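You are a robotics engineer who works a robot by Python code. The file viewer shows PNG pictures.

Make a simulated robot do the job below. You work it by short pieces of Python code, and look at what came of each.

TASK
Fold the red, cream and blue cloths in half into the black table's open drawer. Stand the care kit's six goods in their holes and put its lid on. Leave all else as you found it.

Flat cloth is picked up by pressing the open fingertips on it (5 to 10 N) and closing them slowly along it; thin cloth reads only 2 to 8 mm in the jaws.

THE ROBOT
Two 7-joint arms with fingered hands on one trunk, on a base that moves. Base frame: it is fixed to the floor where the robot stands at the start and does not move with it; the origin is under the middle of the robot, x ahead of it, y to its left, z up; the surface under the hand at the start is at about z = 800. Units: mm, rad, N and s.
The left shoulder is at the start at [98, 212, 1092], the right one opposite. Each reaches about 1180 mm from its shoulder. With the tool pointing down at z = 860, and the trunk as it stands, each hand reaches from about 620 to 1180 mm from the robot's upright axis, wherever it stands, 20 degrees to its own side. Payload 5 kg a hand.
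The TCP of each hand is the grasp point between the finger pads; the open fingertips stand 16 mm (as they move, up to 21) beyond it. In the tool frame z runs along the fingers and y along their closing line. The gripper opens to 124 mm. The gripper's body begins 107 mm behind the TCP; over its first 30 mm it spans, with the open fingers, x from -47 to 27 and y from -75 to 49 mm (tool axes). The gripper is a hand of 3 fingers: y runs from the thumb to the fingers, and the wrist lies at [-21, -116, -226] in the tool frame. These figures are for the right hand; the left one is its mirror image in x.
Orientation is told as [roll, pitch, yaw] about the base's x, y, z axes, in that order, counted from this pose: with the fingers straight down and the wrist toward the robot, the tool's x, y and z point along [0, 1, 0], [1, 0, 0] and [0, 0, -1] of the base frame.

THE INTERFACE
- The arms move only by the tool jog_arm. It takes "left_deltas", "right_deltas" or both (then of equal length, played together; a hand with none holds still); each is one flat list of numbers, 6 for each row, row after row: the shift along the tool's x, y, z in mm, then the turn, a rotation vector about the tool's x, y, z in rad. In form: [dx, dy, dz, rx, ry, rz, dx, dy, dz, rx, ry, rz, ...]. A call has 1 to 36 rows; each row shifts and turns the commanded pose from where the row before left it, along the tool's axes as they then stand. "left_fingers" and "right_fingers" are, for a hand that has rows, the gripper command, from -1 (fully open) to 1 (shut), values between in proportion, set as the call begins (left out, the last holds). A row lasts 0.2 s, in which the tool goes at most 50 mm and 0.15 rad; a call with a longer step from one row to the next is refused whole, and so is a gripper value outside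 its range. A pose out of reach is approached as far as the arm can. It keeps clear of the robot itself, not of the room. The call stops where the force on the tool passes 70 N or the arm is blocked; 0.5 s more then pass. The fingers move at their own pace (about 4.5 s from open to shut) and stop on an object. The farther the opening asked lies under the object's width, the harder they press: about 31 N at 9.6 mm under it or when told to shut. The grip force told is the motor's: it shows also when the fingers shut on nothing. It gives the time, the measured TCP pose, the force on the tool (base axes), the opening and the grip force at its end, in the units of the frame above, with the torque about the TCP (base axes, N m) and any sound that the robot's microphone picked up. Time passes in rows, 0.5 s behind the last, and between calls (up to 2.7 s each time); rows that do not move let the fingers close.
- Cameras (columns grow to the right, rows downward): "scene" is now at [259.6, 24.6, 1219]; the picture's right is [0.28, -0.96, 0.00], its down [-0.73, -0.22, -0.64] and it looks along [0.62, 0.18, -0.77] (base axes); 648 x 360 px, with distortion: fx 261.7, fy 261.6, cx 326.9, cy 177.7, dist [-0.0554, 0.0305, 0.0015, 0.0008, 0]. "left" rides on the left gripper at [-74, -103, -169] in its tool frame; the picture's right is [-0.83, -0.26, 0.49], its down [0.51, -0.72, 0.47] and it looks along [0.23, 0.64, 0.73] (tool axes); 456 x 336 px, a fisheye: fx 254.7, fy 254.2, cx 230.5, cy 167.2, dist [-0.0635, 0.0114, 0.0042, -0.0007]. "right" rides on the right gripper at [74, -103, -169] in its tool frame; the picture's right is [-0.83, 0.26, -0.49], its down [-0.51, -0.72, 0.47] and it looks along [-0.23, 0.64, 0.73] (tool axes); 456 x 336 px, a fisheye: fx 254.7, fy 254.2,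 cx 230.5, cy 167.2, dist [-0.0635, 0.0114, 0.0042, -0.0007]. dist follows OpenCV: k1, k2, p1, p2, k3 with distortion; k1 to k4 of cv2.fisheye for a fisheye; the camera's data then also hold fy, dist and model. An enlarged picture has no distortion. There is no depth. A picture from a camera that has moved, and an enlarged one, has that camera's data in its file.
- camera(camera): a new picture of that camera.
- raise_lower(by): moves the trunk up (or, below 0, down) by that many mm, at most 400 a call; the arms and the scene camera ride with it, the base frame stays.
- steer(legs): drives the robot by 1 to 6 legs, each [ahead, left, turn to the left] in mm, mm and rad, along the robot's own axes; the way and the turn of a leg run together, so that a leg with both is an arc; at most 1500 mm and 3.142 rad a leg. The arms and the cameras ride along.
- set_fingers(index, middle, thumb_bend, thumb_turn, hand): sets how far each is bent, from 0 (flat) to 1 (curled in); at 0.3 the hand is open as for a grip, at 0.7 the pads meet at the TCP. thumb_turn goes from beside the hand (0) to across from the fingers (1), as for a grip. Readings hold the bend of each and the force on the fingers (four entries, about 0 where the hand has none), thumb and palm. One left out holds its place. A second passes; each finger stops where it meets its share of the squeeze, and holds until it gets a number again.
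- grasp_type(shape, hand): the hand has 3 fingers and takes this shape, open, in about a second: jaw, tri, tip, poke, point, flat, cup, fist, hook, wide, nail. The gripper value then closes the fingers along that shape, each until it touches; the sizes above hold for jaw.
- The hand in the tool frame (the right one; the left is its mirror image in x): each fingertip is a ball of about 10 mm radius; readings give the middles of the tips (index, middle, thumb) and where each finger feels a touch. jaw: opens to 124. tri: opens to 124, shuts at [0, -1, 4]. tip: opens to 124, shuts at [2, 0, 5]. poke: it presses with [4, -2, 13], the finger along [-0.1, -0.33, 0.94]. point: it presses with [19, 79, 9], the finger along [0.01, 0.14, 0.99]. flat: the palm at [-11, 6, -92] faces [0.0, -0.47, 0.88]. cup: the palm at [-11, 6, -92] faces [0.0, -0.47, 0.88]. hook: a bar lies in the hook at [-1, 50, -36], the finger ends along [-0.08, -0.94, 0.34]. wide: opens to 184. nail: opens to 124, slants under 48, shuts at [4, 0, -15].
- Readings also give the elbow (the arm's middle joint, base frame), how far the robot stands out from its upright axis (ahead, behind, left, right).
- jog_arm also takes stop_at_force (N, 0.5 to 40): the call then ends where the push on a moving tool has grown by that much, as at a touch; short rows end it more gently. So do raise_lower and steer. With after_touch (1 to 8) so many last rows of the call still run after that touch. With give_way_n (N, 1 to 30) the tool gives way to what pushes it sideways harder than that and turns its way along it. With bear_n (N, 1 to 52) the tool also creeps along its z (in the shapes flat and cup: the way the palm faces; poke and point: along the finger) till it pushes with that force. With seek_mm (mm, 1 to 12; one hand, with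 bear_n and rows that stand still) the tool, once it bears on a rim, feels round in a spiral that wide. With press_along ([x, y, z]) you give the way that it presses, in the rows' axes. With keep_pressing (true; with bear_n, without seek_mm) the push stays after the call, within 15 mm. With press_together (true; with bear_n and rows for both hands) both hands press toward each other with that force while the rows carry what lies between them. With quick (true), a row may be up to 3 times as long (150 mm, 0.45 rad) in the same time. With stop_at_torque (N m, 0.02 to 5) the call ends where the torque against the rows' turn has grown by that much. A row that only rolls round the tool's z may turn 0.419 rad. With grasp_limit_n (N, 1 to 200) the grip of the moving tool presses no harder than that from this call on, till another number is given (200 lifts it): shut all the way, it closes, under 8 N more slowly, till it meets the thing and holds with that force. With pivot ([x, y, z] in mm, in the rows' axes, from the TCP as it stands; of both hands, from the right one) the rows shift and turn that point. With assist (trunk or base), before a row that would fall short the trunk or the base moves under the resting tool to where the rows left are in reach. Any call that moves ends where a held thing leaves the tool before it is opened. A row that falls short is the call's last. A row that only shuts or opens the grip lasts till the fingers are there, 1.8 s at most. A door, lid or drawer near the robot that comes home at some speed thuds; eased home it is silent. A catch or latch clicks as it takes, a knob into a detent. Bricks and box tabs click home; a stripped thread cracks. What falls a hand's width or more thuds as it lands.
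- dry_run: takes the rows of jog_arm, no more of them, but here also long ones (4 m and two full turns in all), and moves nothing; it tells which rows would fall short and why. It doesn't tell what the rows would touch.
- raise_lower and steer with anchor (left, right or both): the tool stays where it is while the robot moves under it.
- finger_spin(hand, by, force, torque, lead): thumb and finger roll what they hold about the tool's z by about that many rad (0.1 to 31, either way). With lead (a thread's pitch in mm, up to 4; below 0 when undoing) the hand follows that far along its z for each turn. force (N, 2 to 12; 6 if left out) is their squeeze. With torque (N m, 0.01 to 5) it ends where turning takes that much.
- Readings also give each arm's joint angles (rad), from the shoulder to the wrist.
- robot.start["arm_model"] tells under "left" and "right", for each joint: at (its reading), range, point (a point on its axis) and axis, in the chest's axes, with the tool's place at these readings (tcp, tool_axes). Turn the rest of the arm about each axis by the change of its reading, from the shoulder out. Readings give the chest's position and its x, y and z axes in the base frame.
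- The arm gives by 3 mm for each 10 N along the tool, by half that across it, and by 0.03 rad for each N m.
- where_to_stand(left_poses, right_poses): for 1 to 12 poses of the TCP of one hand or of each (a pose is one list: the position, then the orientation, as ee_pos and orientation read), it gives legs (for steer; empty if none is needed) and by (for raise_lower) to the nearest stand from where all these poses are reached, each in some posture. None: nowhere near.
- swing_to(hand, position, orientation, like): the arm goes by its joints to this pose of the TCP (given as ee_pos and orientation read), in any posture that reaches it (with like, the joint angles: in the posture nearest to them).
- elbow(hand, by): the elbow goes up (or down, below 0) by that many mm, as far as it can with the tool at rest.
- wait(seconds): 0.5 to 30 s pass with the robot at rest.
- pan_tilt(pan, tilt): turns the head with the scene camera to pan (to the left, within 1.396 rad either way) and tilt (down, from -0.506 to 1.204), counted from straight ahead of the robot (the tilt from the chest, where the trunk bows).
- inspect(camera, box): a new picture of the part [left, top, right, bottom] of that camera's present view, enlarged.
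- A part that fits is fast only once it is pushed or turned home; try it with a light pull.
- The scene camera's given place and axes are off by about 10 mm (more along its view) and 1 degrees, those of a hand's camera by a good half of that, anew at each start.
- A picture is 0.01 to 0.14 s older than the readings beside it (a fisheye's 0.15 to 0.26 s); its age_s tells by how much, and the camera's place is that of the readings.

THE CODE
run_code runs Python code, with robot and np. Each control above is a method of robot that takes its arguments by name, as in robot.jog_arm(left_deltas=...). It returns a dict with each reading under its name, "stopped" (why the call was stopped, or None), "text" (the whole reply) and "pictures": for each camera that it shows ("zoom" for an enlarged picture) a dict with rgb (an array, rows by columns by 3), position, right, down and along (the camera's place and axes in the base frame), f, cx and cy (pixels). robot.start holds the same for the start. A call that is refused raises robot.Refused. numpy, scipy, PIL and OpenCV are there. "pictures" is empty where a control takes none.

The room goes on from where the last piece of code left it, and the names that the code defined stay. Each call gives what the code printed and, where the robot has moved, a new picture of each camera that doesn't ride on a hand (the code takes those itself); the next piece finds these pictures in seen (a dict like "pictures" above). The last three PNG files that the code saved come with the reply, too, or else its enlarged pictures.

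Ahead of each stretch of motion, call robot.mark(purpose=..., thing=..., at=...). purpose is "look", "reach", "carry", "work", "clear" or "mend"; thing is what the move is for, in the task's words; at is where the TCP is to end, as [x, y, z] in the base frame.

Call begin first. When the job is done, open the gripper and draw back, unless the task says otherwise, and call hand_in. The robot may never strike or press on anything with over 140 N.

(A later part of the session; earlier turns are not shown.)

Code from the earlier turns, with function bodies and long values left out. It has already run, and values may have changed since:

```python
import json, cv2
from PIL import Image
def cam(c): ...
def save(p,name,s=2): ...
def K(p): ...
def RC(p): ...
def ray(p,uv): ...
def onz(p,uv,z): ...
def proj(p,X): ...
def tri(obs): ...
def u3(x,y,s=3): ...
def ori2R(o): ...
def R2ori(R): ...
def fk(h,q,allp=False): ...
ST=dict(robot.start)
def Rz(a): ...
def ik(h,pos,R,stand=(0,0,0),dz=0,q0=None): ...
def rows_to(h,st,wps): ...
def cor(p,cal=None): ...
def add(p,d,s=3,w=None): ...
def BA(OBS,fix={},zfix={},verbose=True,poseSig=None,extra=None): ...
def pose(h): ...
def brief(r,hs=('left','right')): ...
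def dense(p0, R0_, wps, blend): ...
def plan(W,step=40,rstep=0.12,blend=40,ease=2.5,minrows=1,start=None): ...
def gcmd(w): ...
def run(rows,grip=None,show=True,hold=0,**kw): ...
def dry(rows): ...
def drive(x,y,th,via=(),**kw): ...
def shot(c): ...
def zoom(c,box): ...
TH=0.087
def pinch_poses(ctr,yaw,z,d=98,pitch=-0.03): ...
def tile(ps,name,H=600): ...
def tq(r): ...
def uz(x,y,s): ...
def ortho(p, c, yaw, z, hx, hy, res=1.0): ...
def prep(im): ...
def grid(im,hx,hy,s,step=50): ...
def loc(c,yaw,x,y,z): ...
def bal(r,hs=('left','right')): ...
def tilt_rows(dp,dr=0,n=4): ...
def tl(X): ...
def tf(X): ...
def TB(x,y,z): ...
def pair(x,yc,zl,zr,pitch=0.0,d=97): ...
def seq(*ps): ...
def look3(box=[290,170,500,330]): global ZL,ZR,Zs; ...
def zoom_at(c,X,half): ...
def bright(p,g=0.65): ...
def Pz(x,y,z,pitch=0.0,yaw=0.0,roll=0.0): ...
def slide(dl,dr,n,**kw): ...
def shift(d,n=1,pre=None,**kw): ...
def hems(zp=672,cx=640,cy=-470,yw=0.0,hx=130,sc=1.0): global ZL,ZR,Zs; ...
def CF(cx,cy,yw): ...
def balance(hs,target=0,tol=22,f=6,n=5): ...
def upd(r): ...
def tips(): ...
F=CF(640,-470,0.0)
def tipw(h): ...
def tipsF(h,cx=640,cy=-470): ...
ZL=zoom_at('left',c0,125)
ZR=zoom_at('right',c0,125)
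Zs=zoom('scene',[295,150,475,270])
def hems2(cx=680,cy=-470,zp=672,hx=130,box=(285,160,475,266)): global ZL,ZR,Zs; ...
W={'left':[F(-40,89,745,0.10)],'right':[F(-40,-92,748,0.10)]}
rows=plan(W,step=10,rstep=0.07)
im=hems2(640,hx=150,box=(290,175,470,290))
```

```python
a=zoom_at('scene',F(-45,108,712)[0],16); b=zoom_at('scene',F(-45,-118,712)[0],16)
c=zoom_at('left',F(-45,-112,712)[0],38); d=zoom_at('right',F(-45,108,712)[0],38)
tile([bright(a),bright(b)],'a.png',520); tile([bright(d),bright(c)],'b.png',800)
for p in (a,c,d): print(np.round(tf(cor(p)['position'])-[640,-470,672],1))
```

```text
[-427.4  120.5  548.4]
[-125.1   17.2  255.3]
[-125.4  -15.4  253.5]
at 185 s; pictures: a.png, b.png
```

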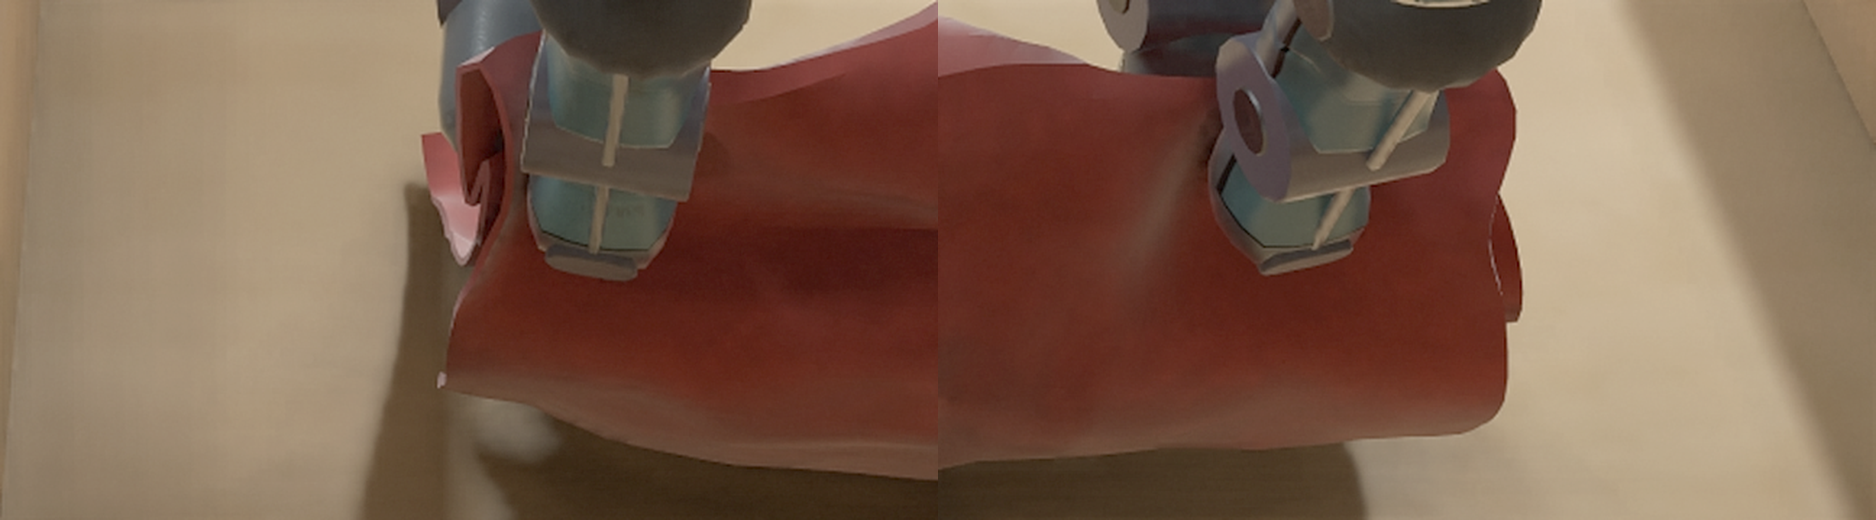

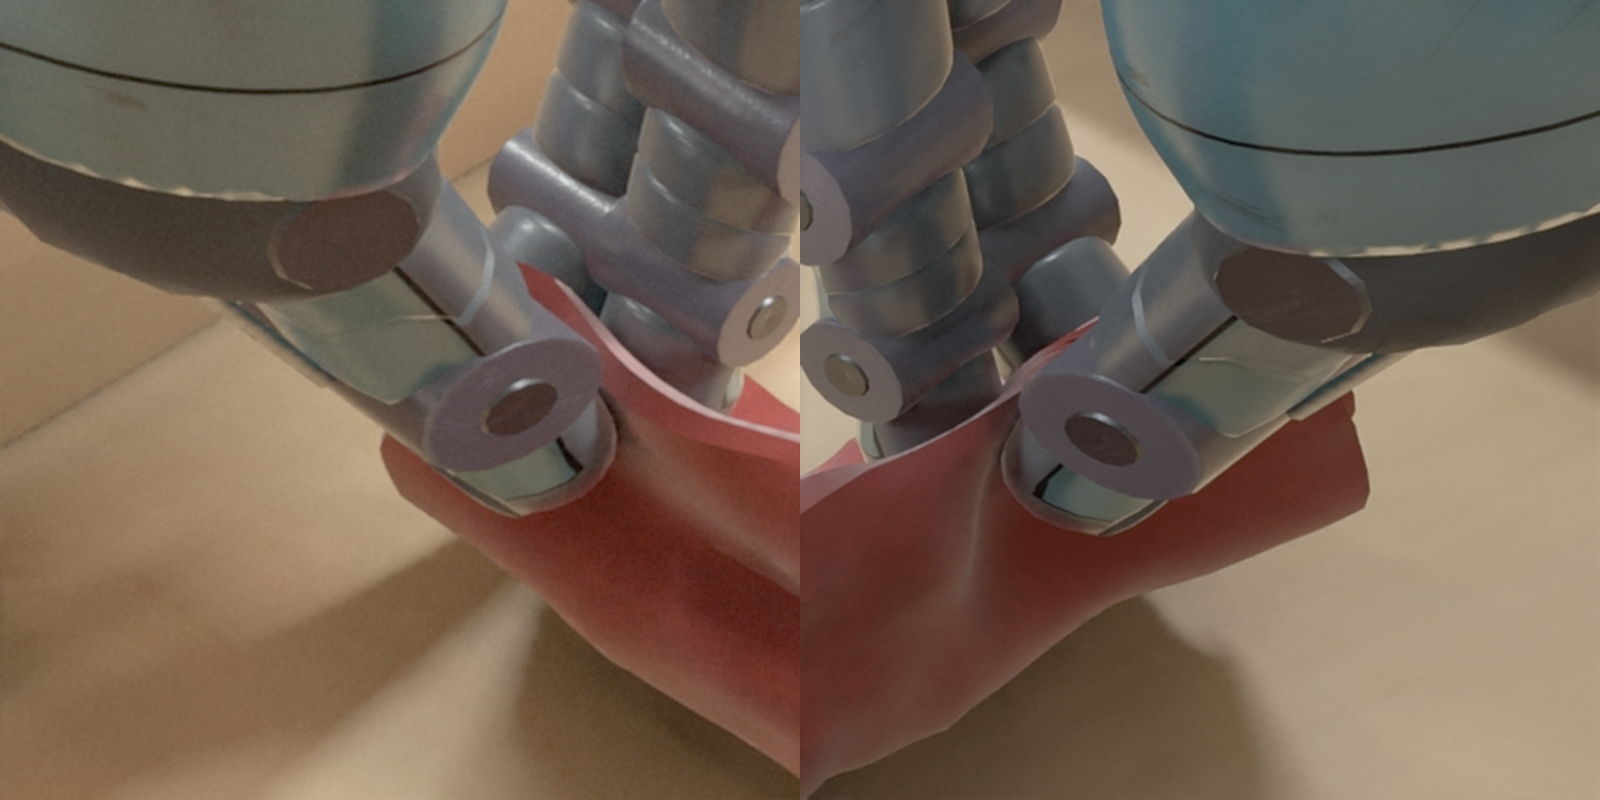

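```python
W={'left':[F(-40,89,761,0.3)],'right':[F(-40,-92,764,0.3)]}
rows=plan(W,step=8,rstep=0.07); print(dry(rows))
r=run(rows,hold=2,show=False); tipsF('left');tipsF('right')
def ends(x=-45,z=720):
    global Zs
    a=zoom_at('scene',F(x,108,z)[0],18); b=zoom_at('scene',F(x,-118,z)[0],18); tile([bright(a),bright(b)],'b.png',520)
im=hems2(640,hx=150,box=(290,175,470,290)); Image.fromarray(im).save('a.png')
ends(); tile([Zs],'c.png',700)
```

```text
6 rows: every row is in reach
None
left tips in cloth frame [[-35.3, 80.2, 754.6], [-38.8, 101.0, 754.2], [-53.2, 86.8, 759.9]]
right tips in cloth frame [[-37.5, -81.8, 757.5], [-36.5, -105.7, 756.6], [-53.1, -91.8, 764.5]]
at 187 s; pictures: scene, a.png, b.png, c.png
```

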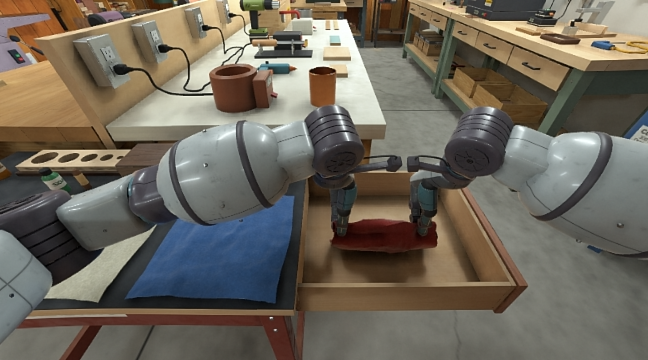

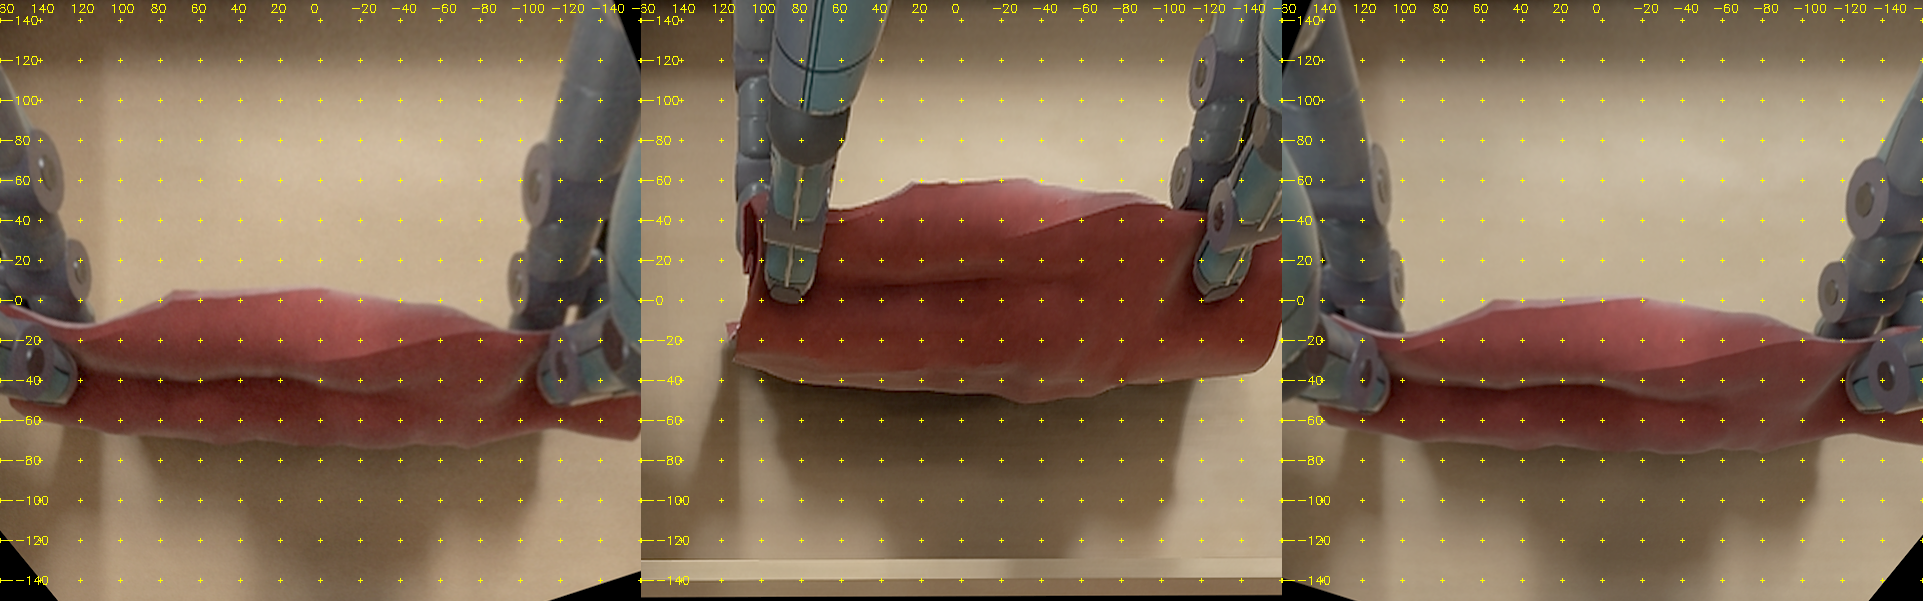

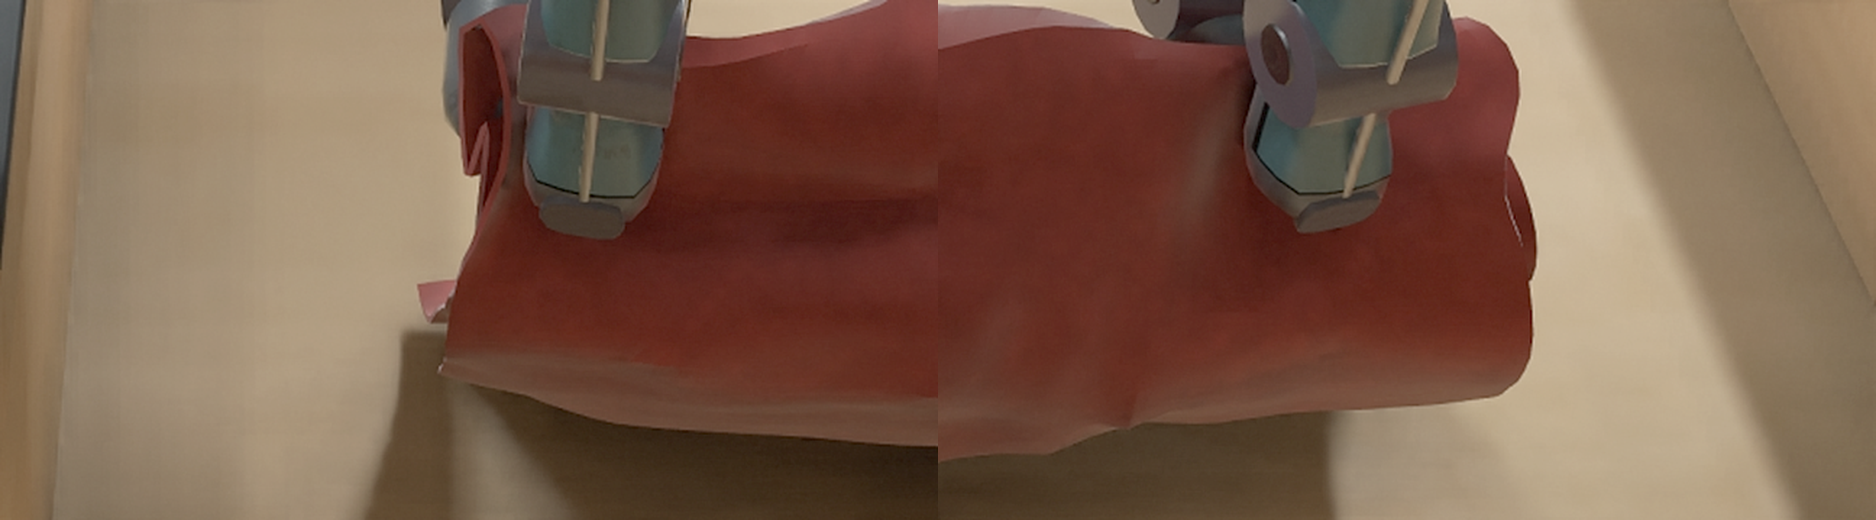

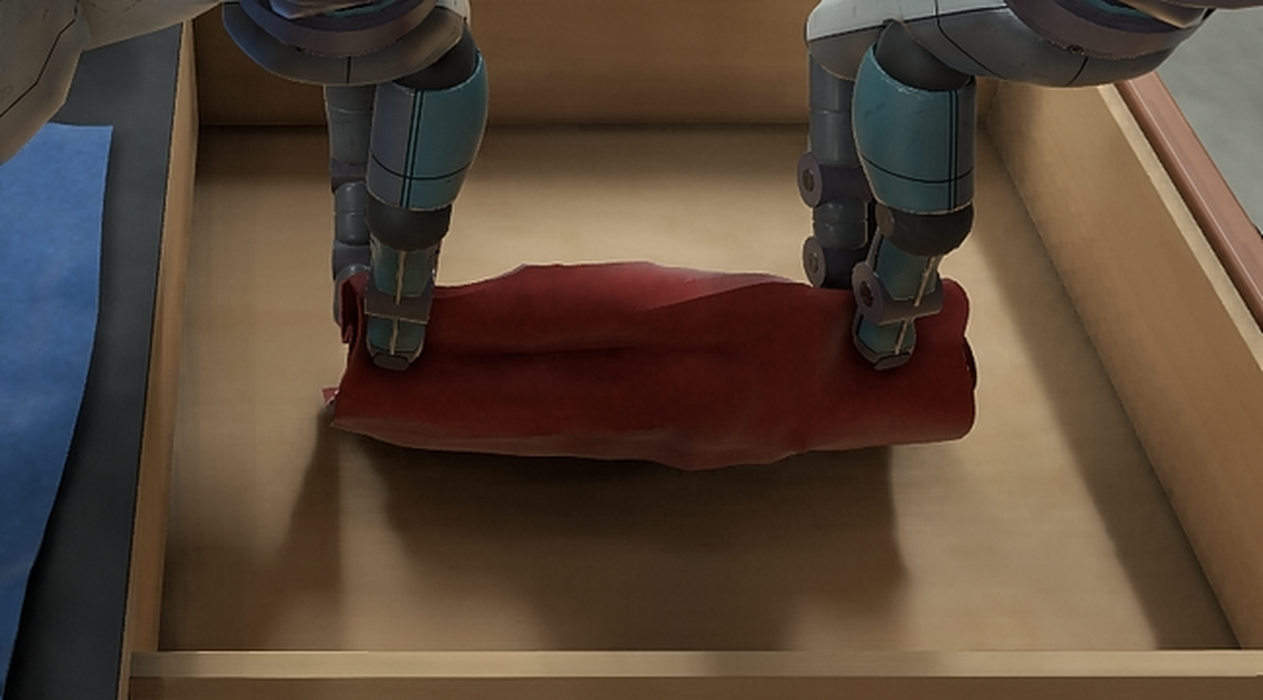

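```python
for p in (0.7,0.9,1.1,1.3):
  for (x,z) in ((-40,755),(10,720)):
    rows=plan({'left':[F(x,89,z,p)],'right':[F(x,-92,z+3,p)]},step=20,rstep=0.12)
    print(p,x,z); dry(rows)
print(ST['left_joint angles'],ST['right_joint angles'])
print([j['range'] for j in robot.start['arm_model']['left']['joints']] if 'joints' in robot.start['arm_model']['left'] else robot.start['arm_model']['left'])
```

```text
0.7 -40 755
6 rows: every row is in reach
0.7 10 720
6 rows: every row is in reach
0.9 -40 755
8 rows: every row is in reach
0.9 10 720
8 rows: every row is in reach
1.1 -40 755
10 rows: every row is in reach
1.1 10 720
10 rows: every row is in reach
1.3 -40 755
11 rows: every row is in reach
1.3 10 720
11 rows: every row is in reach
[1.784, 0.492, -1.272, 1.948, 0.923, -1.703, 1.302] [1.649, 0.967, -1.086, 2.075, 1.023, -1.541, 0.995]
{'at': [1.37288, 1.08647, -0.19181, 2.43247, 1.19695, -1.88373, 0.87389], 'range': [[-1.15192, 2.96706], [-0.40143, 2.56563], [-2.56563, 2.56563], [0.03491, 2.51327], [-2.86234, 2.86234], [-2.00713, 2.00713], [-3.00197, 3.00197]], 'point': [[20.0, 127.9, 0.0], [20.0, 211.7, 0.0], [85.5, 338.7, -13.1], [251.3, 631.9, -10.4], [255.8, 547.1, 108.1], [221.8, 328.1, 310.7], [274.3, 327.9, 294.2]], 'axis': [[0.0, -1.0, 0.0], [0.1966, 0.0, 0.9805], [-0.4566, -0.885, 0.0916], [0.8143, -0.4571, -0.3577], [0.1131, 0.7294, -0.6747], [-0.2326, -0.6407, -0.7317], [-0.9539, 0.0035, 0.3002]], 'slides': [False, False, False, False, False, False, False], 'tcp': [447.0, 305.9, 194.5], 'tool_axes': [[0.0038, 1.0, 0.0003], [0.8138, -0.0032, 0.5811], [0.5811, -0.002, -0.8138]]}
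at 187 s; pictures: scene
```

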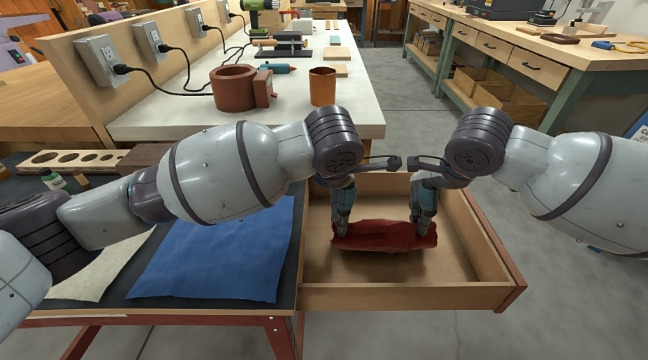

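```python
robot.mark(purpose='mend',thing='red cloth',at=list(F(-40,89,761)[0]))
rows=plan({'left':[F(-40,89,761,1.0)],'right':[F(-40,-92,764,1.0)]},step=20,rstep=0.1)
r=run(rows,hold=1); tipsF('left');tipsF('right')
im=hems2(640,hx=150,box=(290,175,470,290)); Image.fromarray(im).save('a.png')
ends(-65,725); tile([ZR,ZL],'c.png',800)
for p in (Zs,ZL,ZR): print(np.round(tf(cor(p)['position'])-[640,-470,672],1))
```

```text
t 189.6 stopped None base [-36.5, -361.6, 0.095]
  left [630.4, -327.1, 760.2] [0.005, 1.002, 0.09] F [-0.4, -0.5, -1.2] w 0.0 g 31.0 ff [0.0, 0.0, 0.0, 0.0, 0.0, 0.0] tips [[-8.8, 6.0, 4.9], [11.5, 3.0, 4.7], [-2.2, -12.7, 5.2]]
  right [646.4, -507.5, 763.2] [-0.003, 0.997, 0.084] F [-0.6, -0.1, 0.0] w 0.0 g 31.1 ff [0.1, 0.0, 0.0, 0.0, 0.1, 0.0] tips [[10.2, 5.0, 6.0], [-13.9, 5.9, 6.0], [-0.6, -11.8, 3.0]]
  > left joints allow a turn about the tool's z of: [2.269, -0.698]
  > right joints allow a turn about the tool's z of: [0.698, -1.92]
left tips in cloth frame [[-41.3, 80.6, 752.5], [-42.7, 100.9, 755.2], [-51.6, 87.2, 768.1]]
right tips in cloth frame [[-42.5, -81.6, 755.7], [-42.0, -105.7, 755.0], [-49.1, -92.3, 771.5]]
[-427.3  120.5  547.6]
[ 50.8  16.6 268.3]
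[ 45.8 -15.1 268.5]
at 190 s; pictures: scene, a.png, b.png, c.png
```

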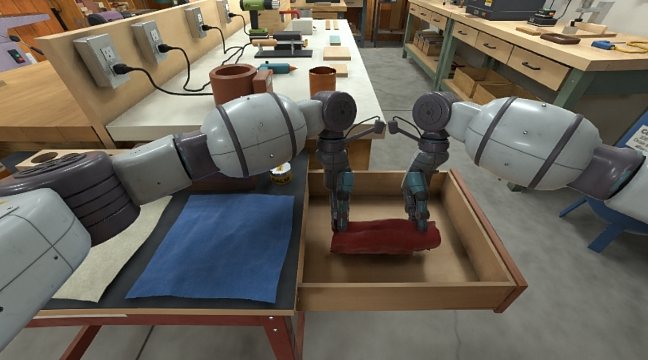

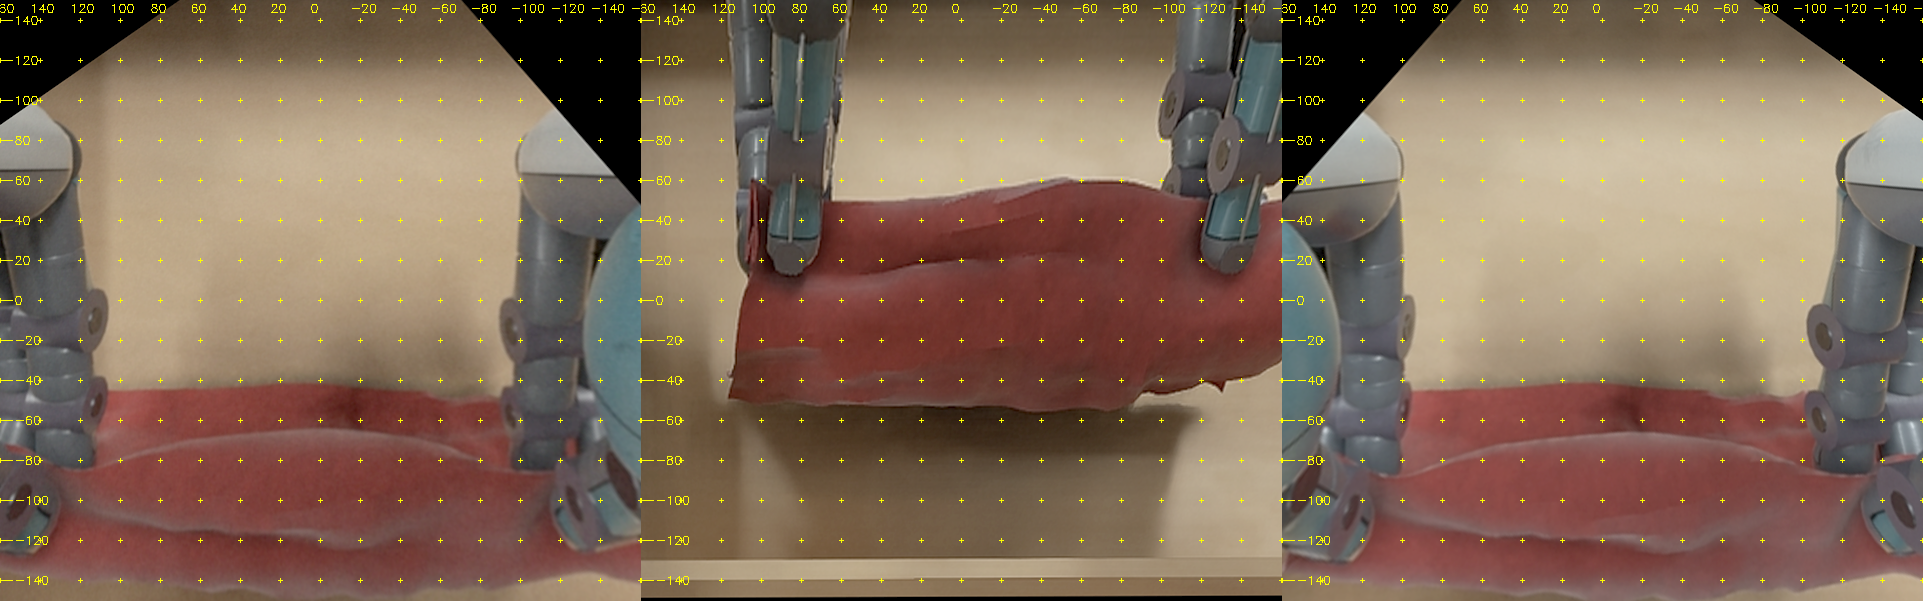

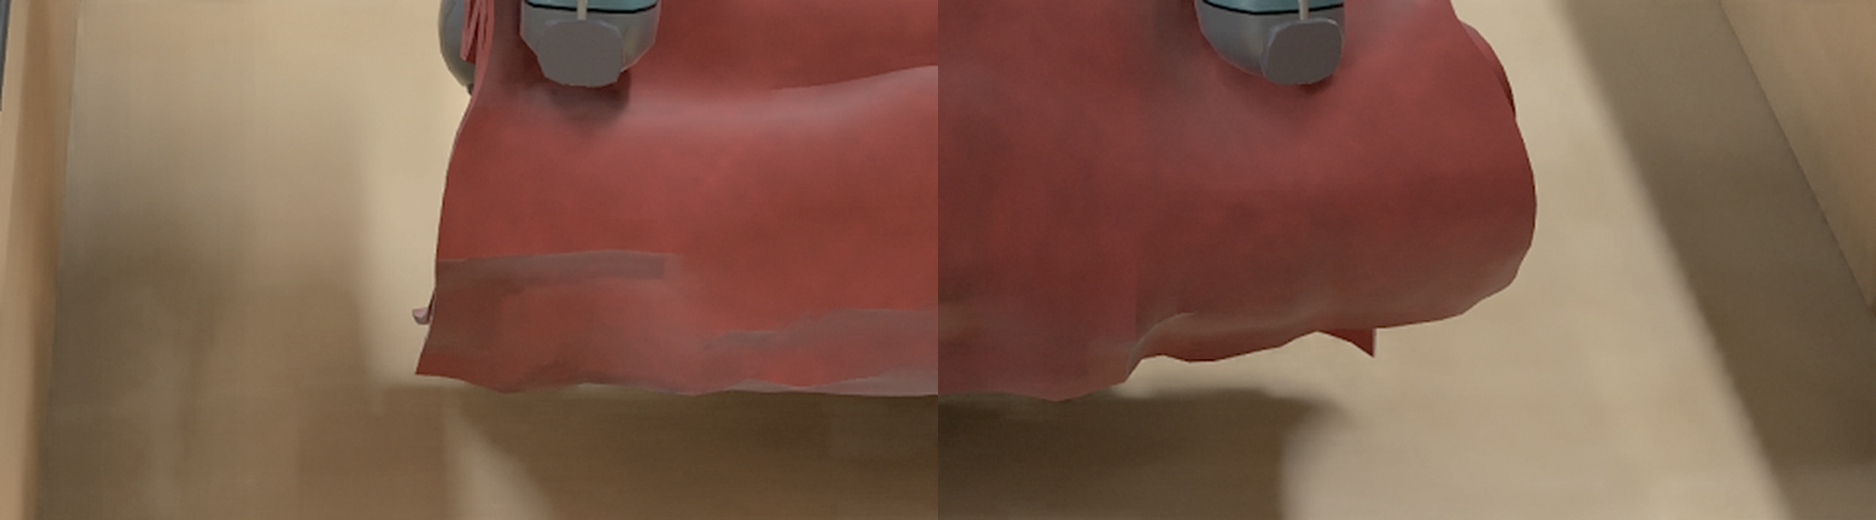

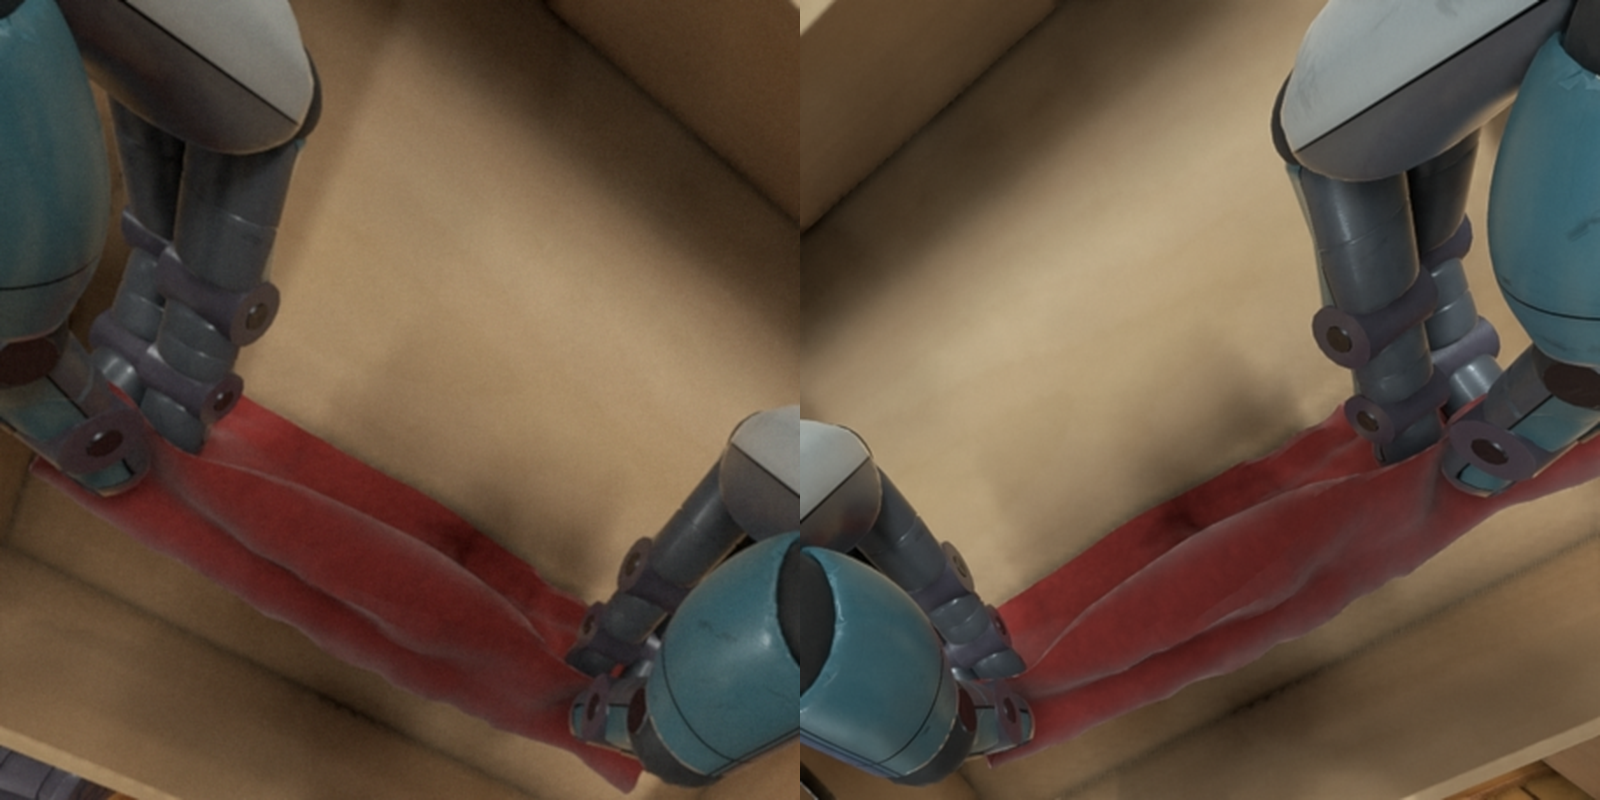

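```python
robot.mark(purpose='mend',thing='red cloth',at=list(F(-186,89,792)[0]))
def two(pts,yl=89,yr=-92,dz=3): return {'left':[F(x,yl,z,p) for x,z,p in pts],'right':[F(x,yr,z+dz,p) for x,z,p in pts]}
rows=plan(two([(-110,763,1.0)]),step=20); dry(rows)
print('chk'); dry(plan(two([(-110,763,1.0),(-152,768,1.0),(-168,787,1.0),(-186,793,1.0)]),step=10,blend=6))
r=run(rows,show=False)
a=zoom_at('scene',F(-160,0,750)[0],55)
q=cor(a); im=a['rgb'].copy()
for x,z in ((-179,762),(-191,762)):
    u=proj(q,np.array([F(x,y,z)[0] for y in (-150,150)])); cv2.line(im,tuple(int(v) for v in u[0]),tuple(int(v) for v in u[1]),(0,255,0),1)
tile([im],'a.png',700)
c0=F(-160,0,740)[0]; ZL=zoom_at('left',c0,110);ZR=zoom_at('right',c0,110); ims=[]
for p in (ZR,ZL):
    q=cor(p); im=p['rgb'].copy()
    for x,z in ((-179,762),(-191,762)):
        u=proj(q,np.array([F(x,y,z)[0] for y in (-120,120)])); cv2.line(im,tuple(int(v) for v in u[0]),tuple(int(v) for v in u[1]),(0,255,0),1)
    ims.append(im)
tile(ims,'c.png',800)
```

```text
6 rows: every row is in reach
chk
19 rows: every row is in reach
at 192 s; pictures: scene, a.png, c.png
```

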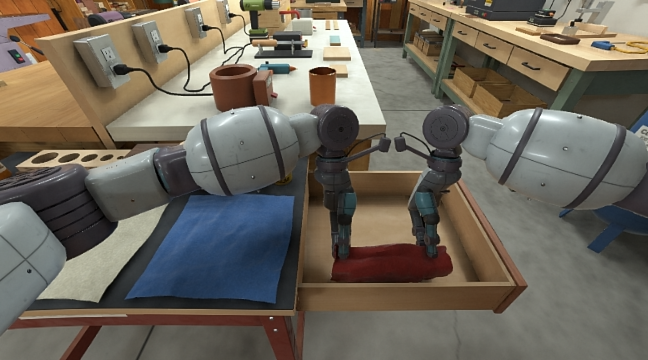

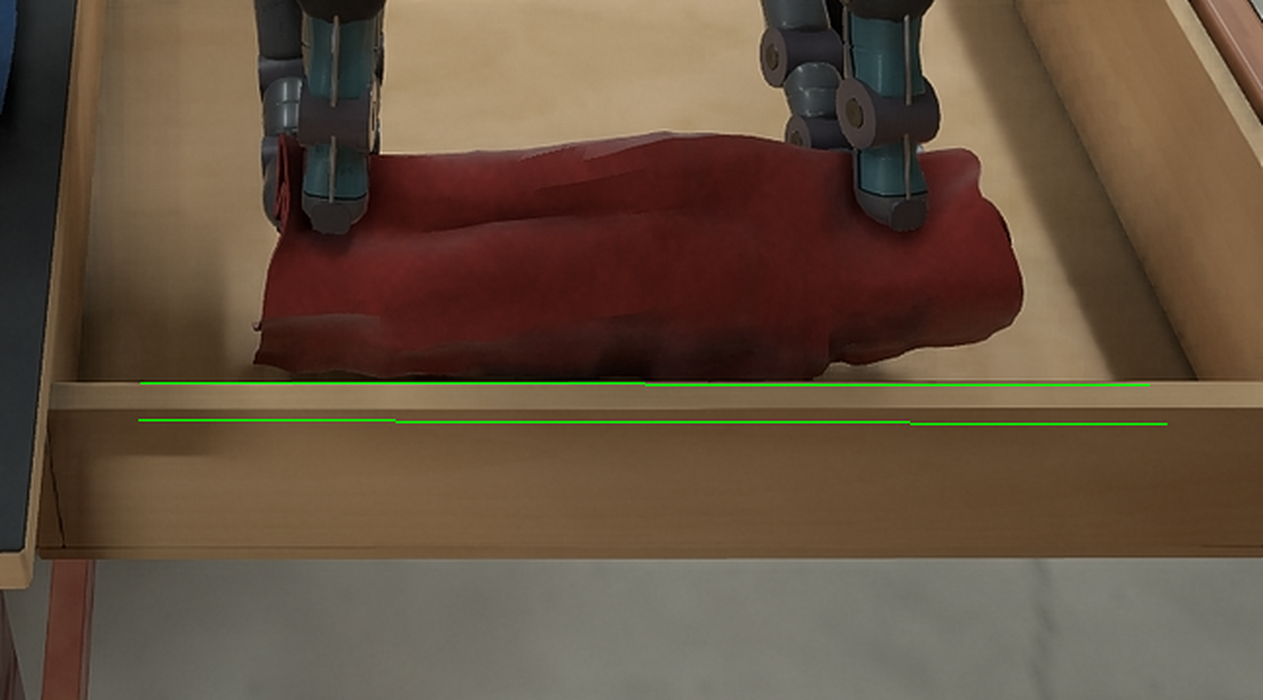

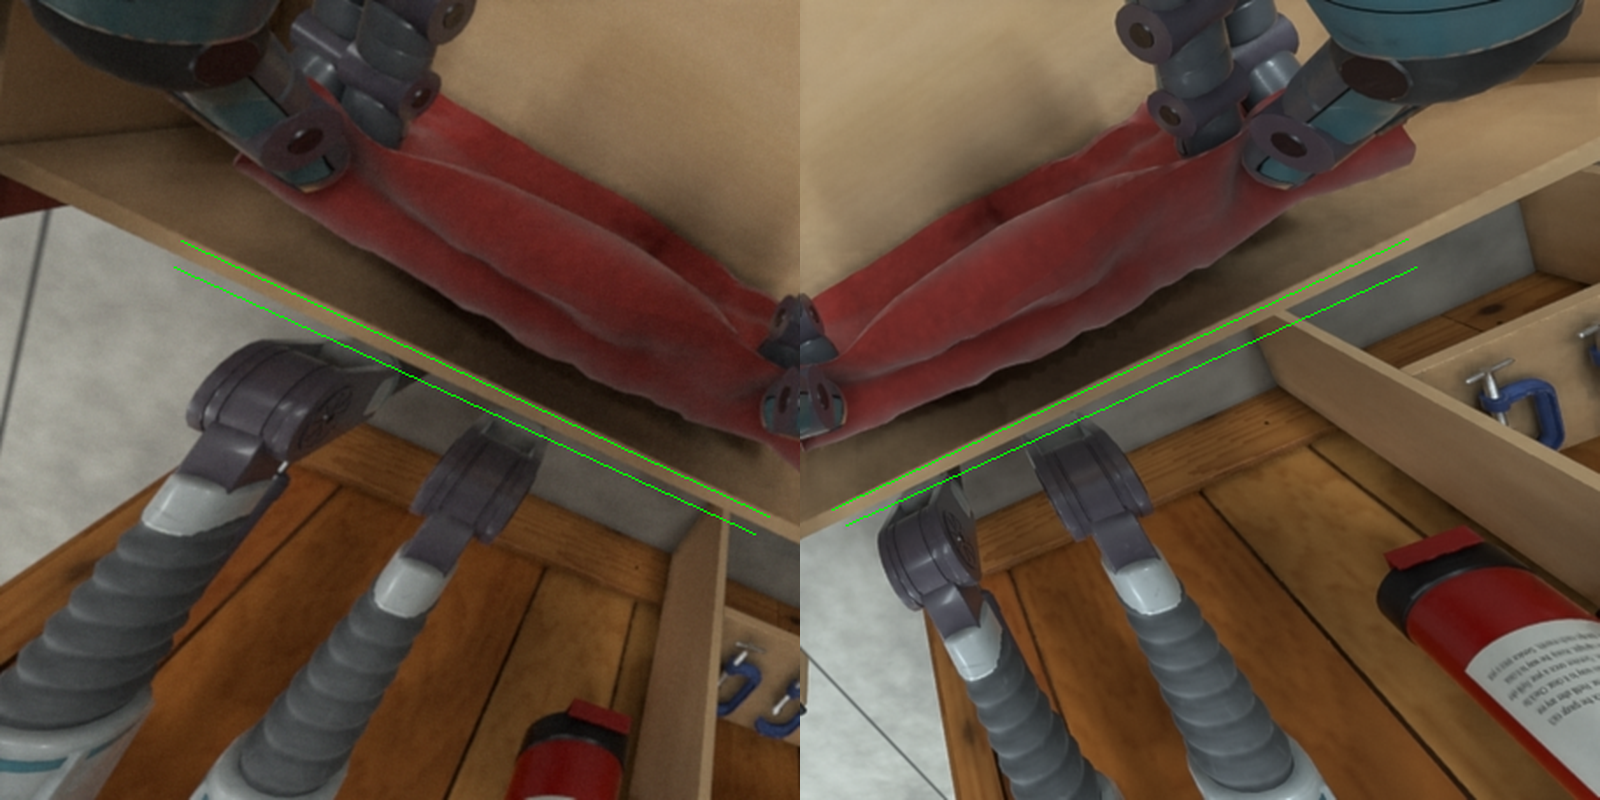

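```python
r=run(plan(two([(-152,768,1.0),(-167,787,1.0),(-184,793,1.0)]),step=6,blend=6),stop_at_force=7)
c0=F(-150,0,740)[0]; ZL=zoom_at('left',c0,110);ZR=zoom_at('right',c0,110); tile([ZR,ZL],'c.png',800)
tile([zoom_at('scene',F(-160,0,750)[0],55)],'a.png',700)
```

```text
t 195.9 stopped None base [-36.5, -361.6, 0.095]
  left [488.6, -340.4, 793.1] [-0.01, 0.998, 0.077] F [0.1, -0.5, -1.2] w 0.0 g 30.7 ff [0.1, 0.1, 0.0, 0.1, 0.0, 0.0] tips [[-8.8, 6.0, 4.9], [11.5, 3.0, 4.7], [-2.2, -12.7, 5.2]]
  right [503.7, -520.1, 796.2] [-0.002, 1.002, 0.082] F [-0.5, 0.0, 0.1] w 0.0 g 31.7 ff [0.1, 0.0, 0.0, 0.0, 0.0, 0.1] tips [[10.2, 5.0, 6.0], [-13.9, 5.9, 6.0], [-0.6, -11.8, 3.0]]
  > left joints allow a turn about the tool's z of: [2.967, -0.873]
  > right joints allow a turn about the tool's z of: [0.698, -2.443]
at 197 s; pictures: scene, c.png, a.png
```

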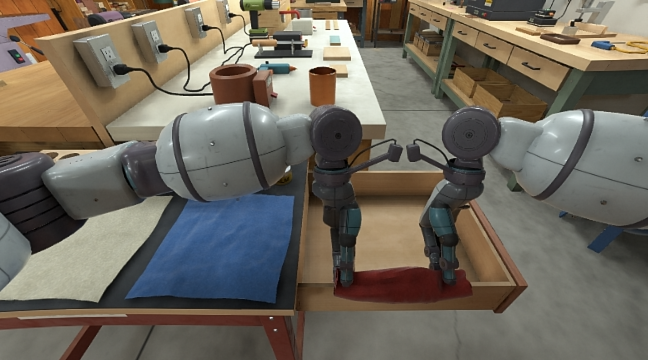

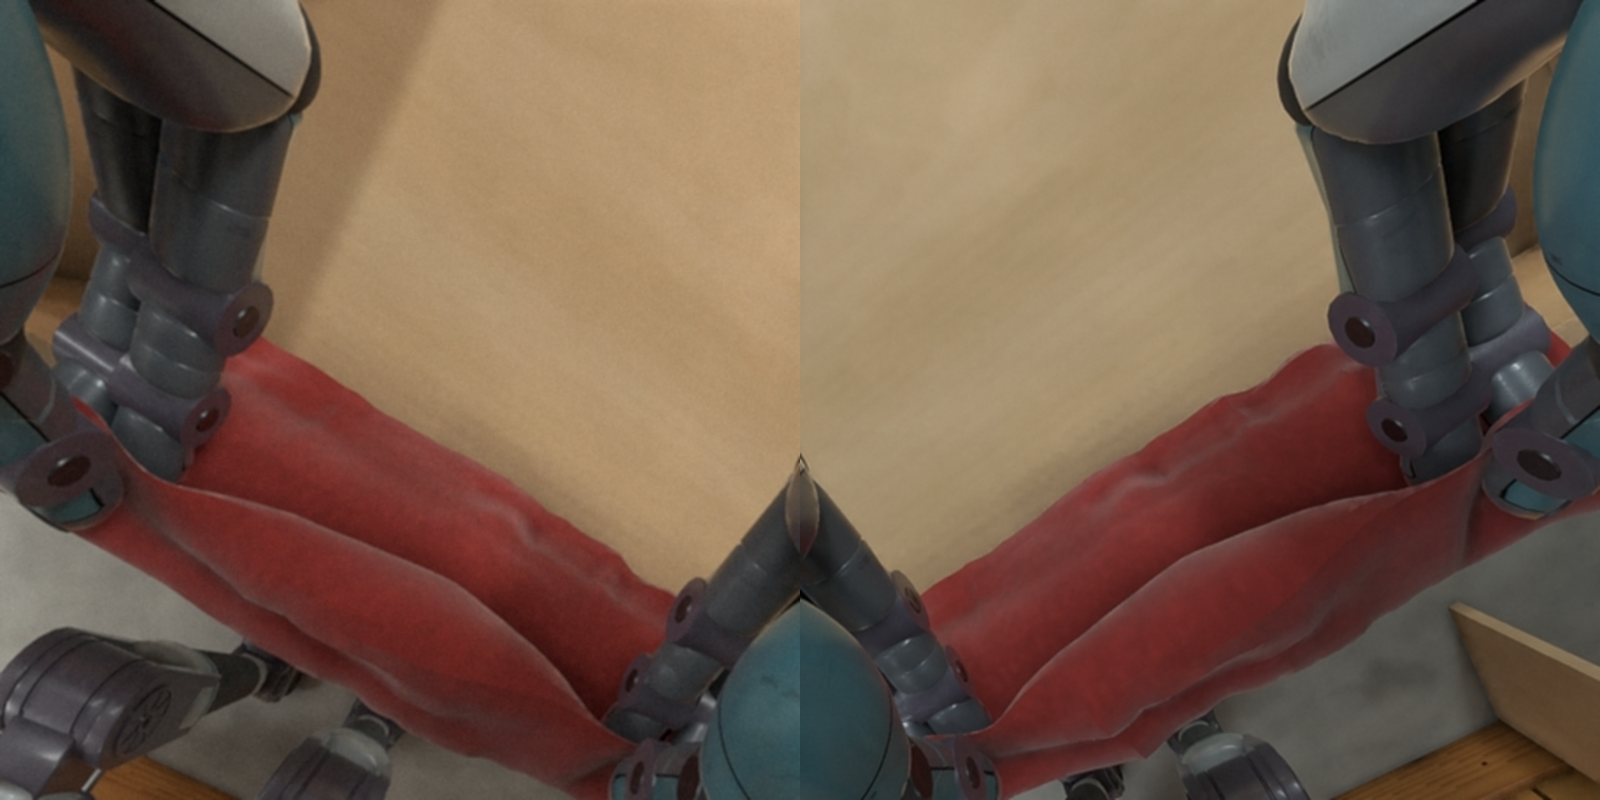

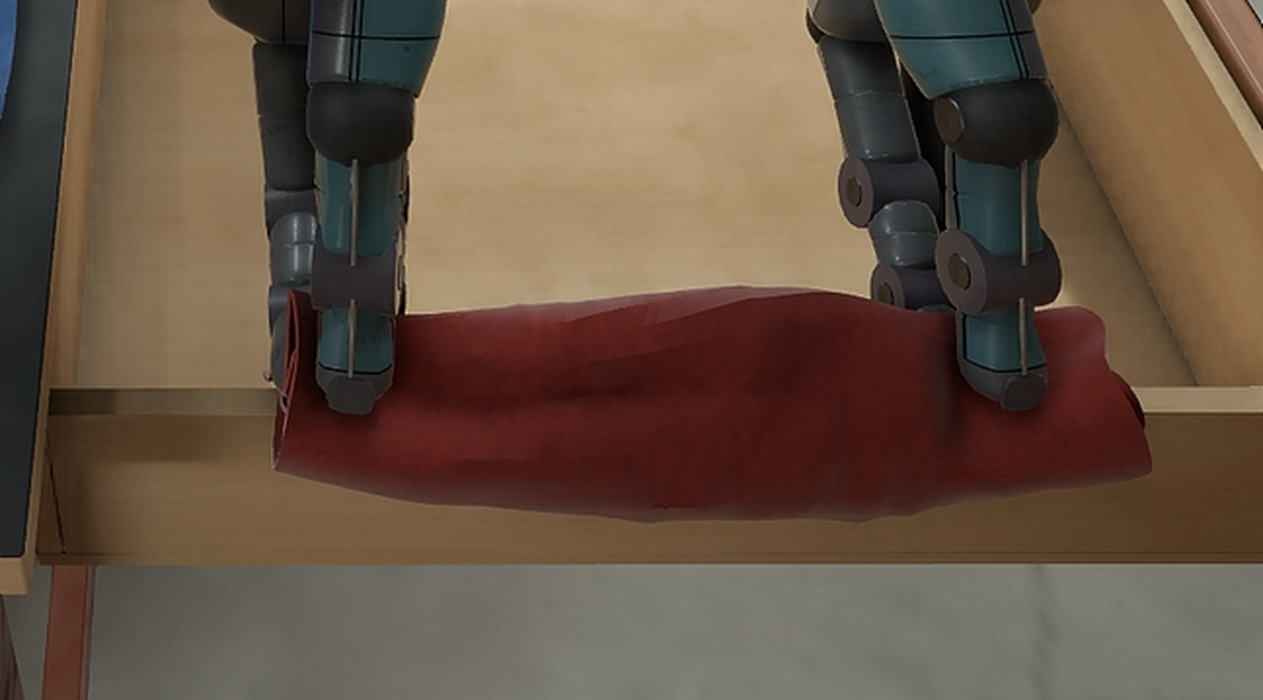

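```python
robot.mark(purpose='mend',thing='red cloth',at=list(F(-209,89,789)[0]))
rows=plan(two([(-200,793,1.03),(-210,789,1.05)]),step=6,blend=6); dry(rows)
r=run(rows,stop_at_force=6)
c0=F(-170,0,750)[0]; ZL=zoom_at('left',c0,110);ZR=zoom_at('right',c0,110); tile([ZR,ZL],'c.png',800)
tile([zoom_at('scene',F(-190,0,760)[0],55)],'a.png',700); ends(-210,765)
```

```text
8 rows: every row is in reach
t 198.6 stopped None base [-36.5, -361.6, 0.095]
  left [461.5, -342.2, 788.9] [0.007, 1.049, 0.093] F [0.0, -0.4, -1.2] w 0.0 g 30.5 ff [0.0, 0.0, 0.0, 0.0, 0.1, 0.1] tips [[-8.8, 6.0, 4.9], [11.5, 3.0, 4.7], [-2.1, -14.1, 4.5]]
  right [477.6, -521.7, 792.4] [0.008, 1.046, 0.095] F [0.0, -0.2, 2.0] w 0.0 g 30.4 ff [0.1, 0.0, 0.0, 0.1, 0.1, 0.1] tips [[10.2, 5.0, 6.0], [-13.9, 5.9, 6.0], [-0.6, -11.8, 3.0]]
  > left joints allow a turn about the tool's z of: [2.967, -2.094]
  > right joints allow a turn about the tool's z of: [0.698, -2.443]
at 199 s; pictures: scene, c.png, a.png, b.png
```

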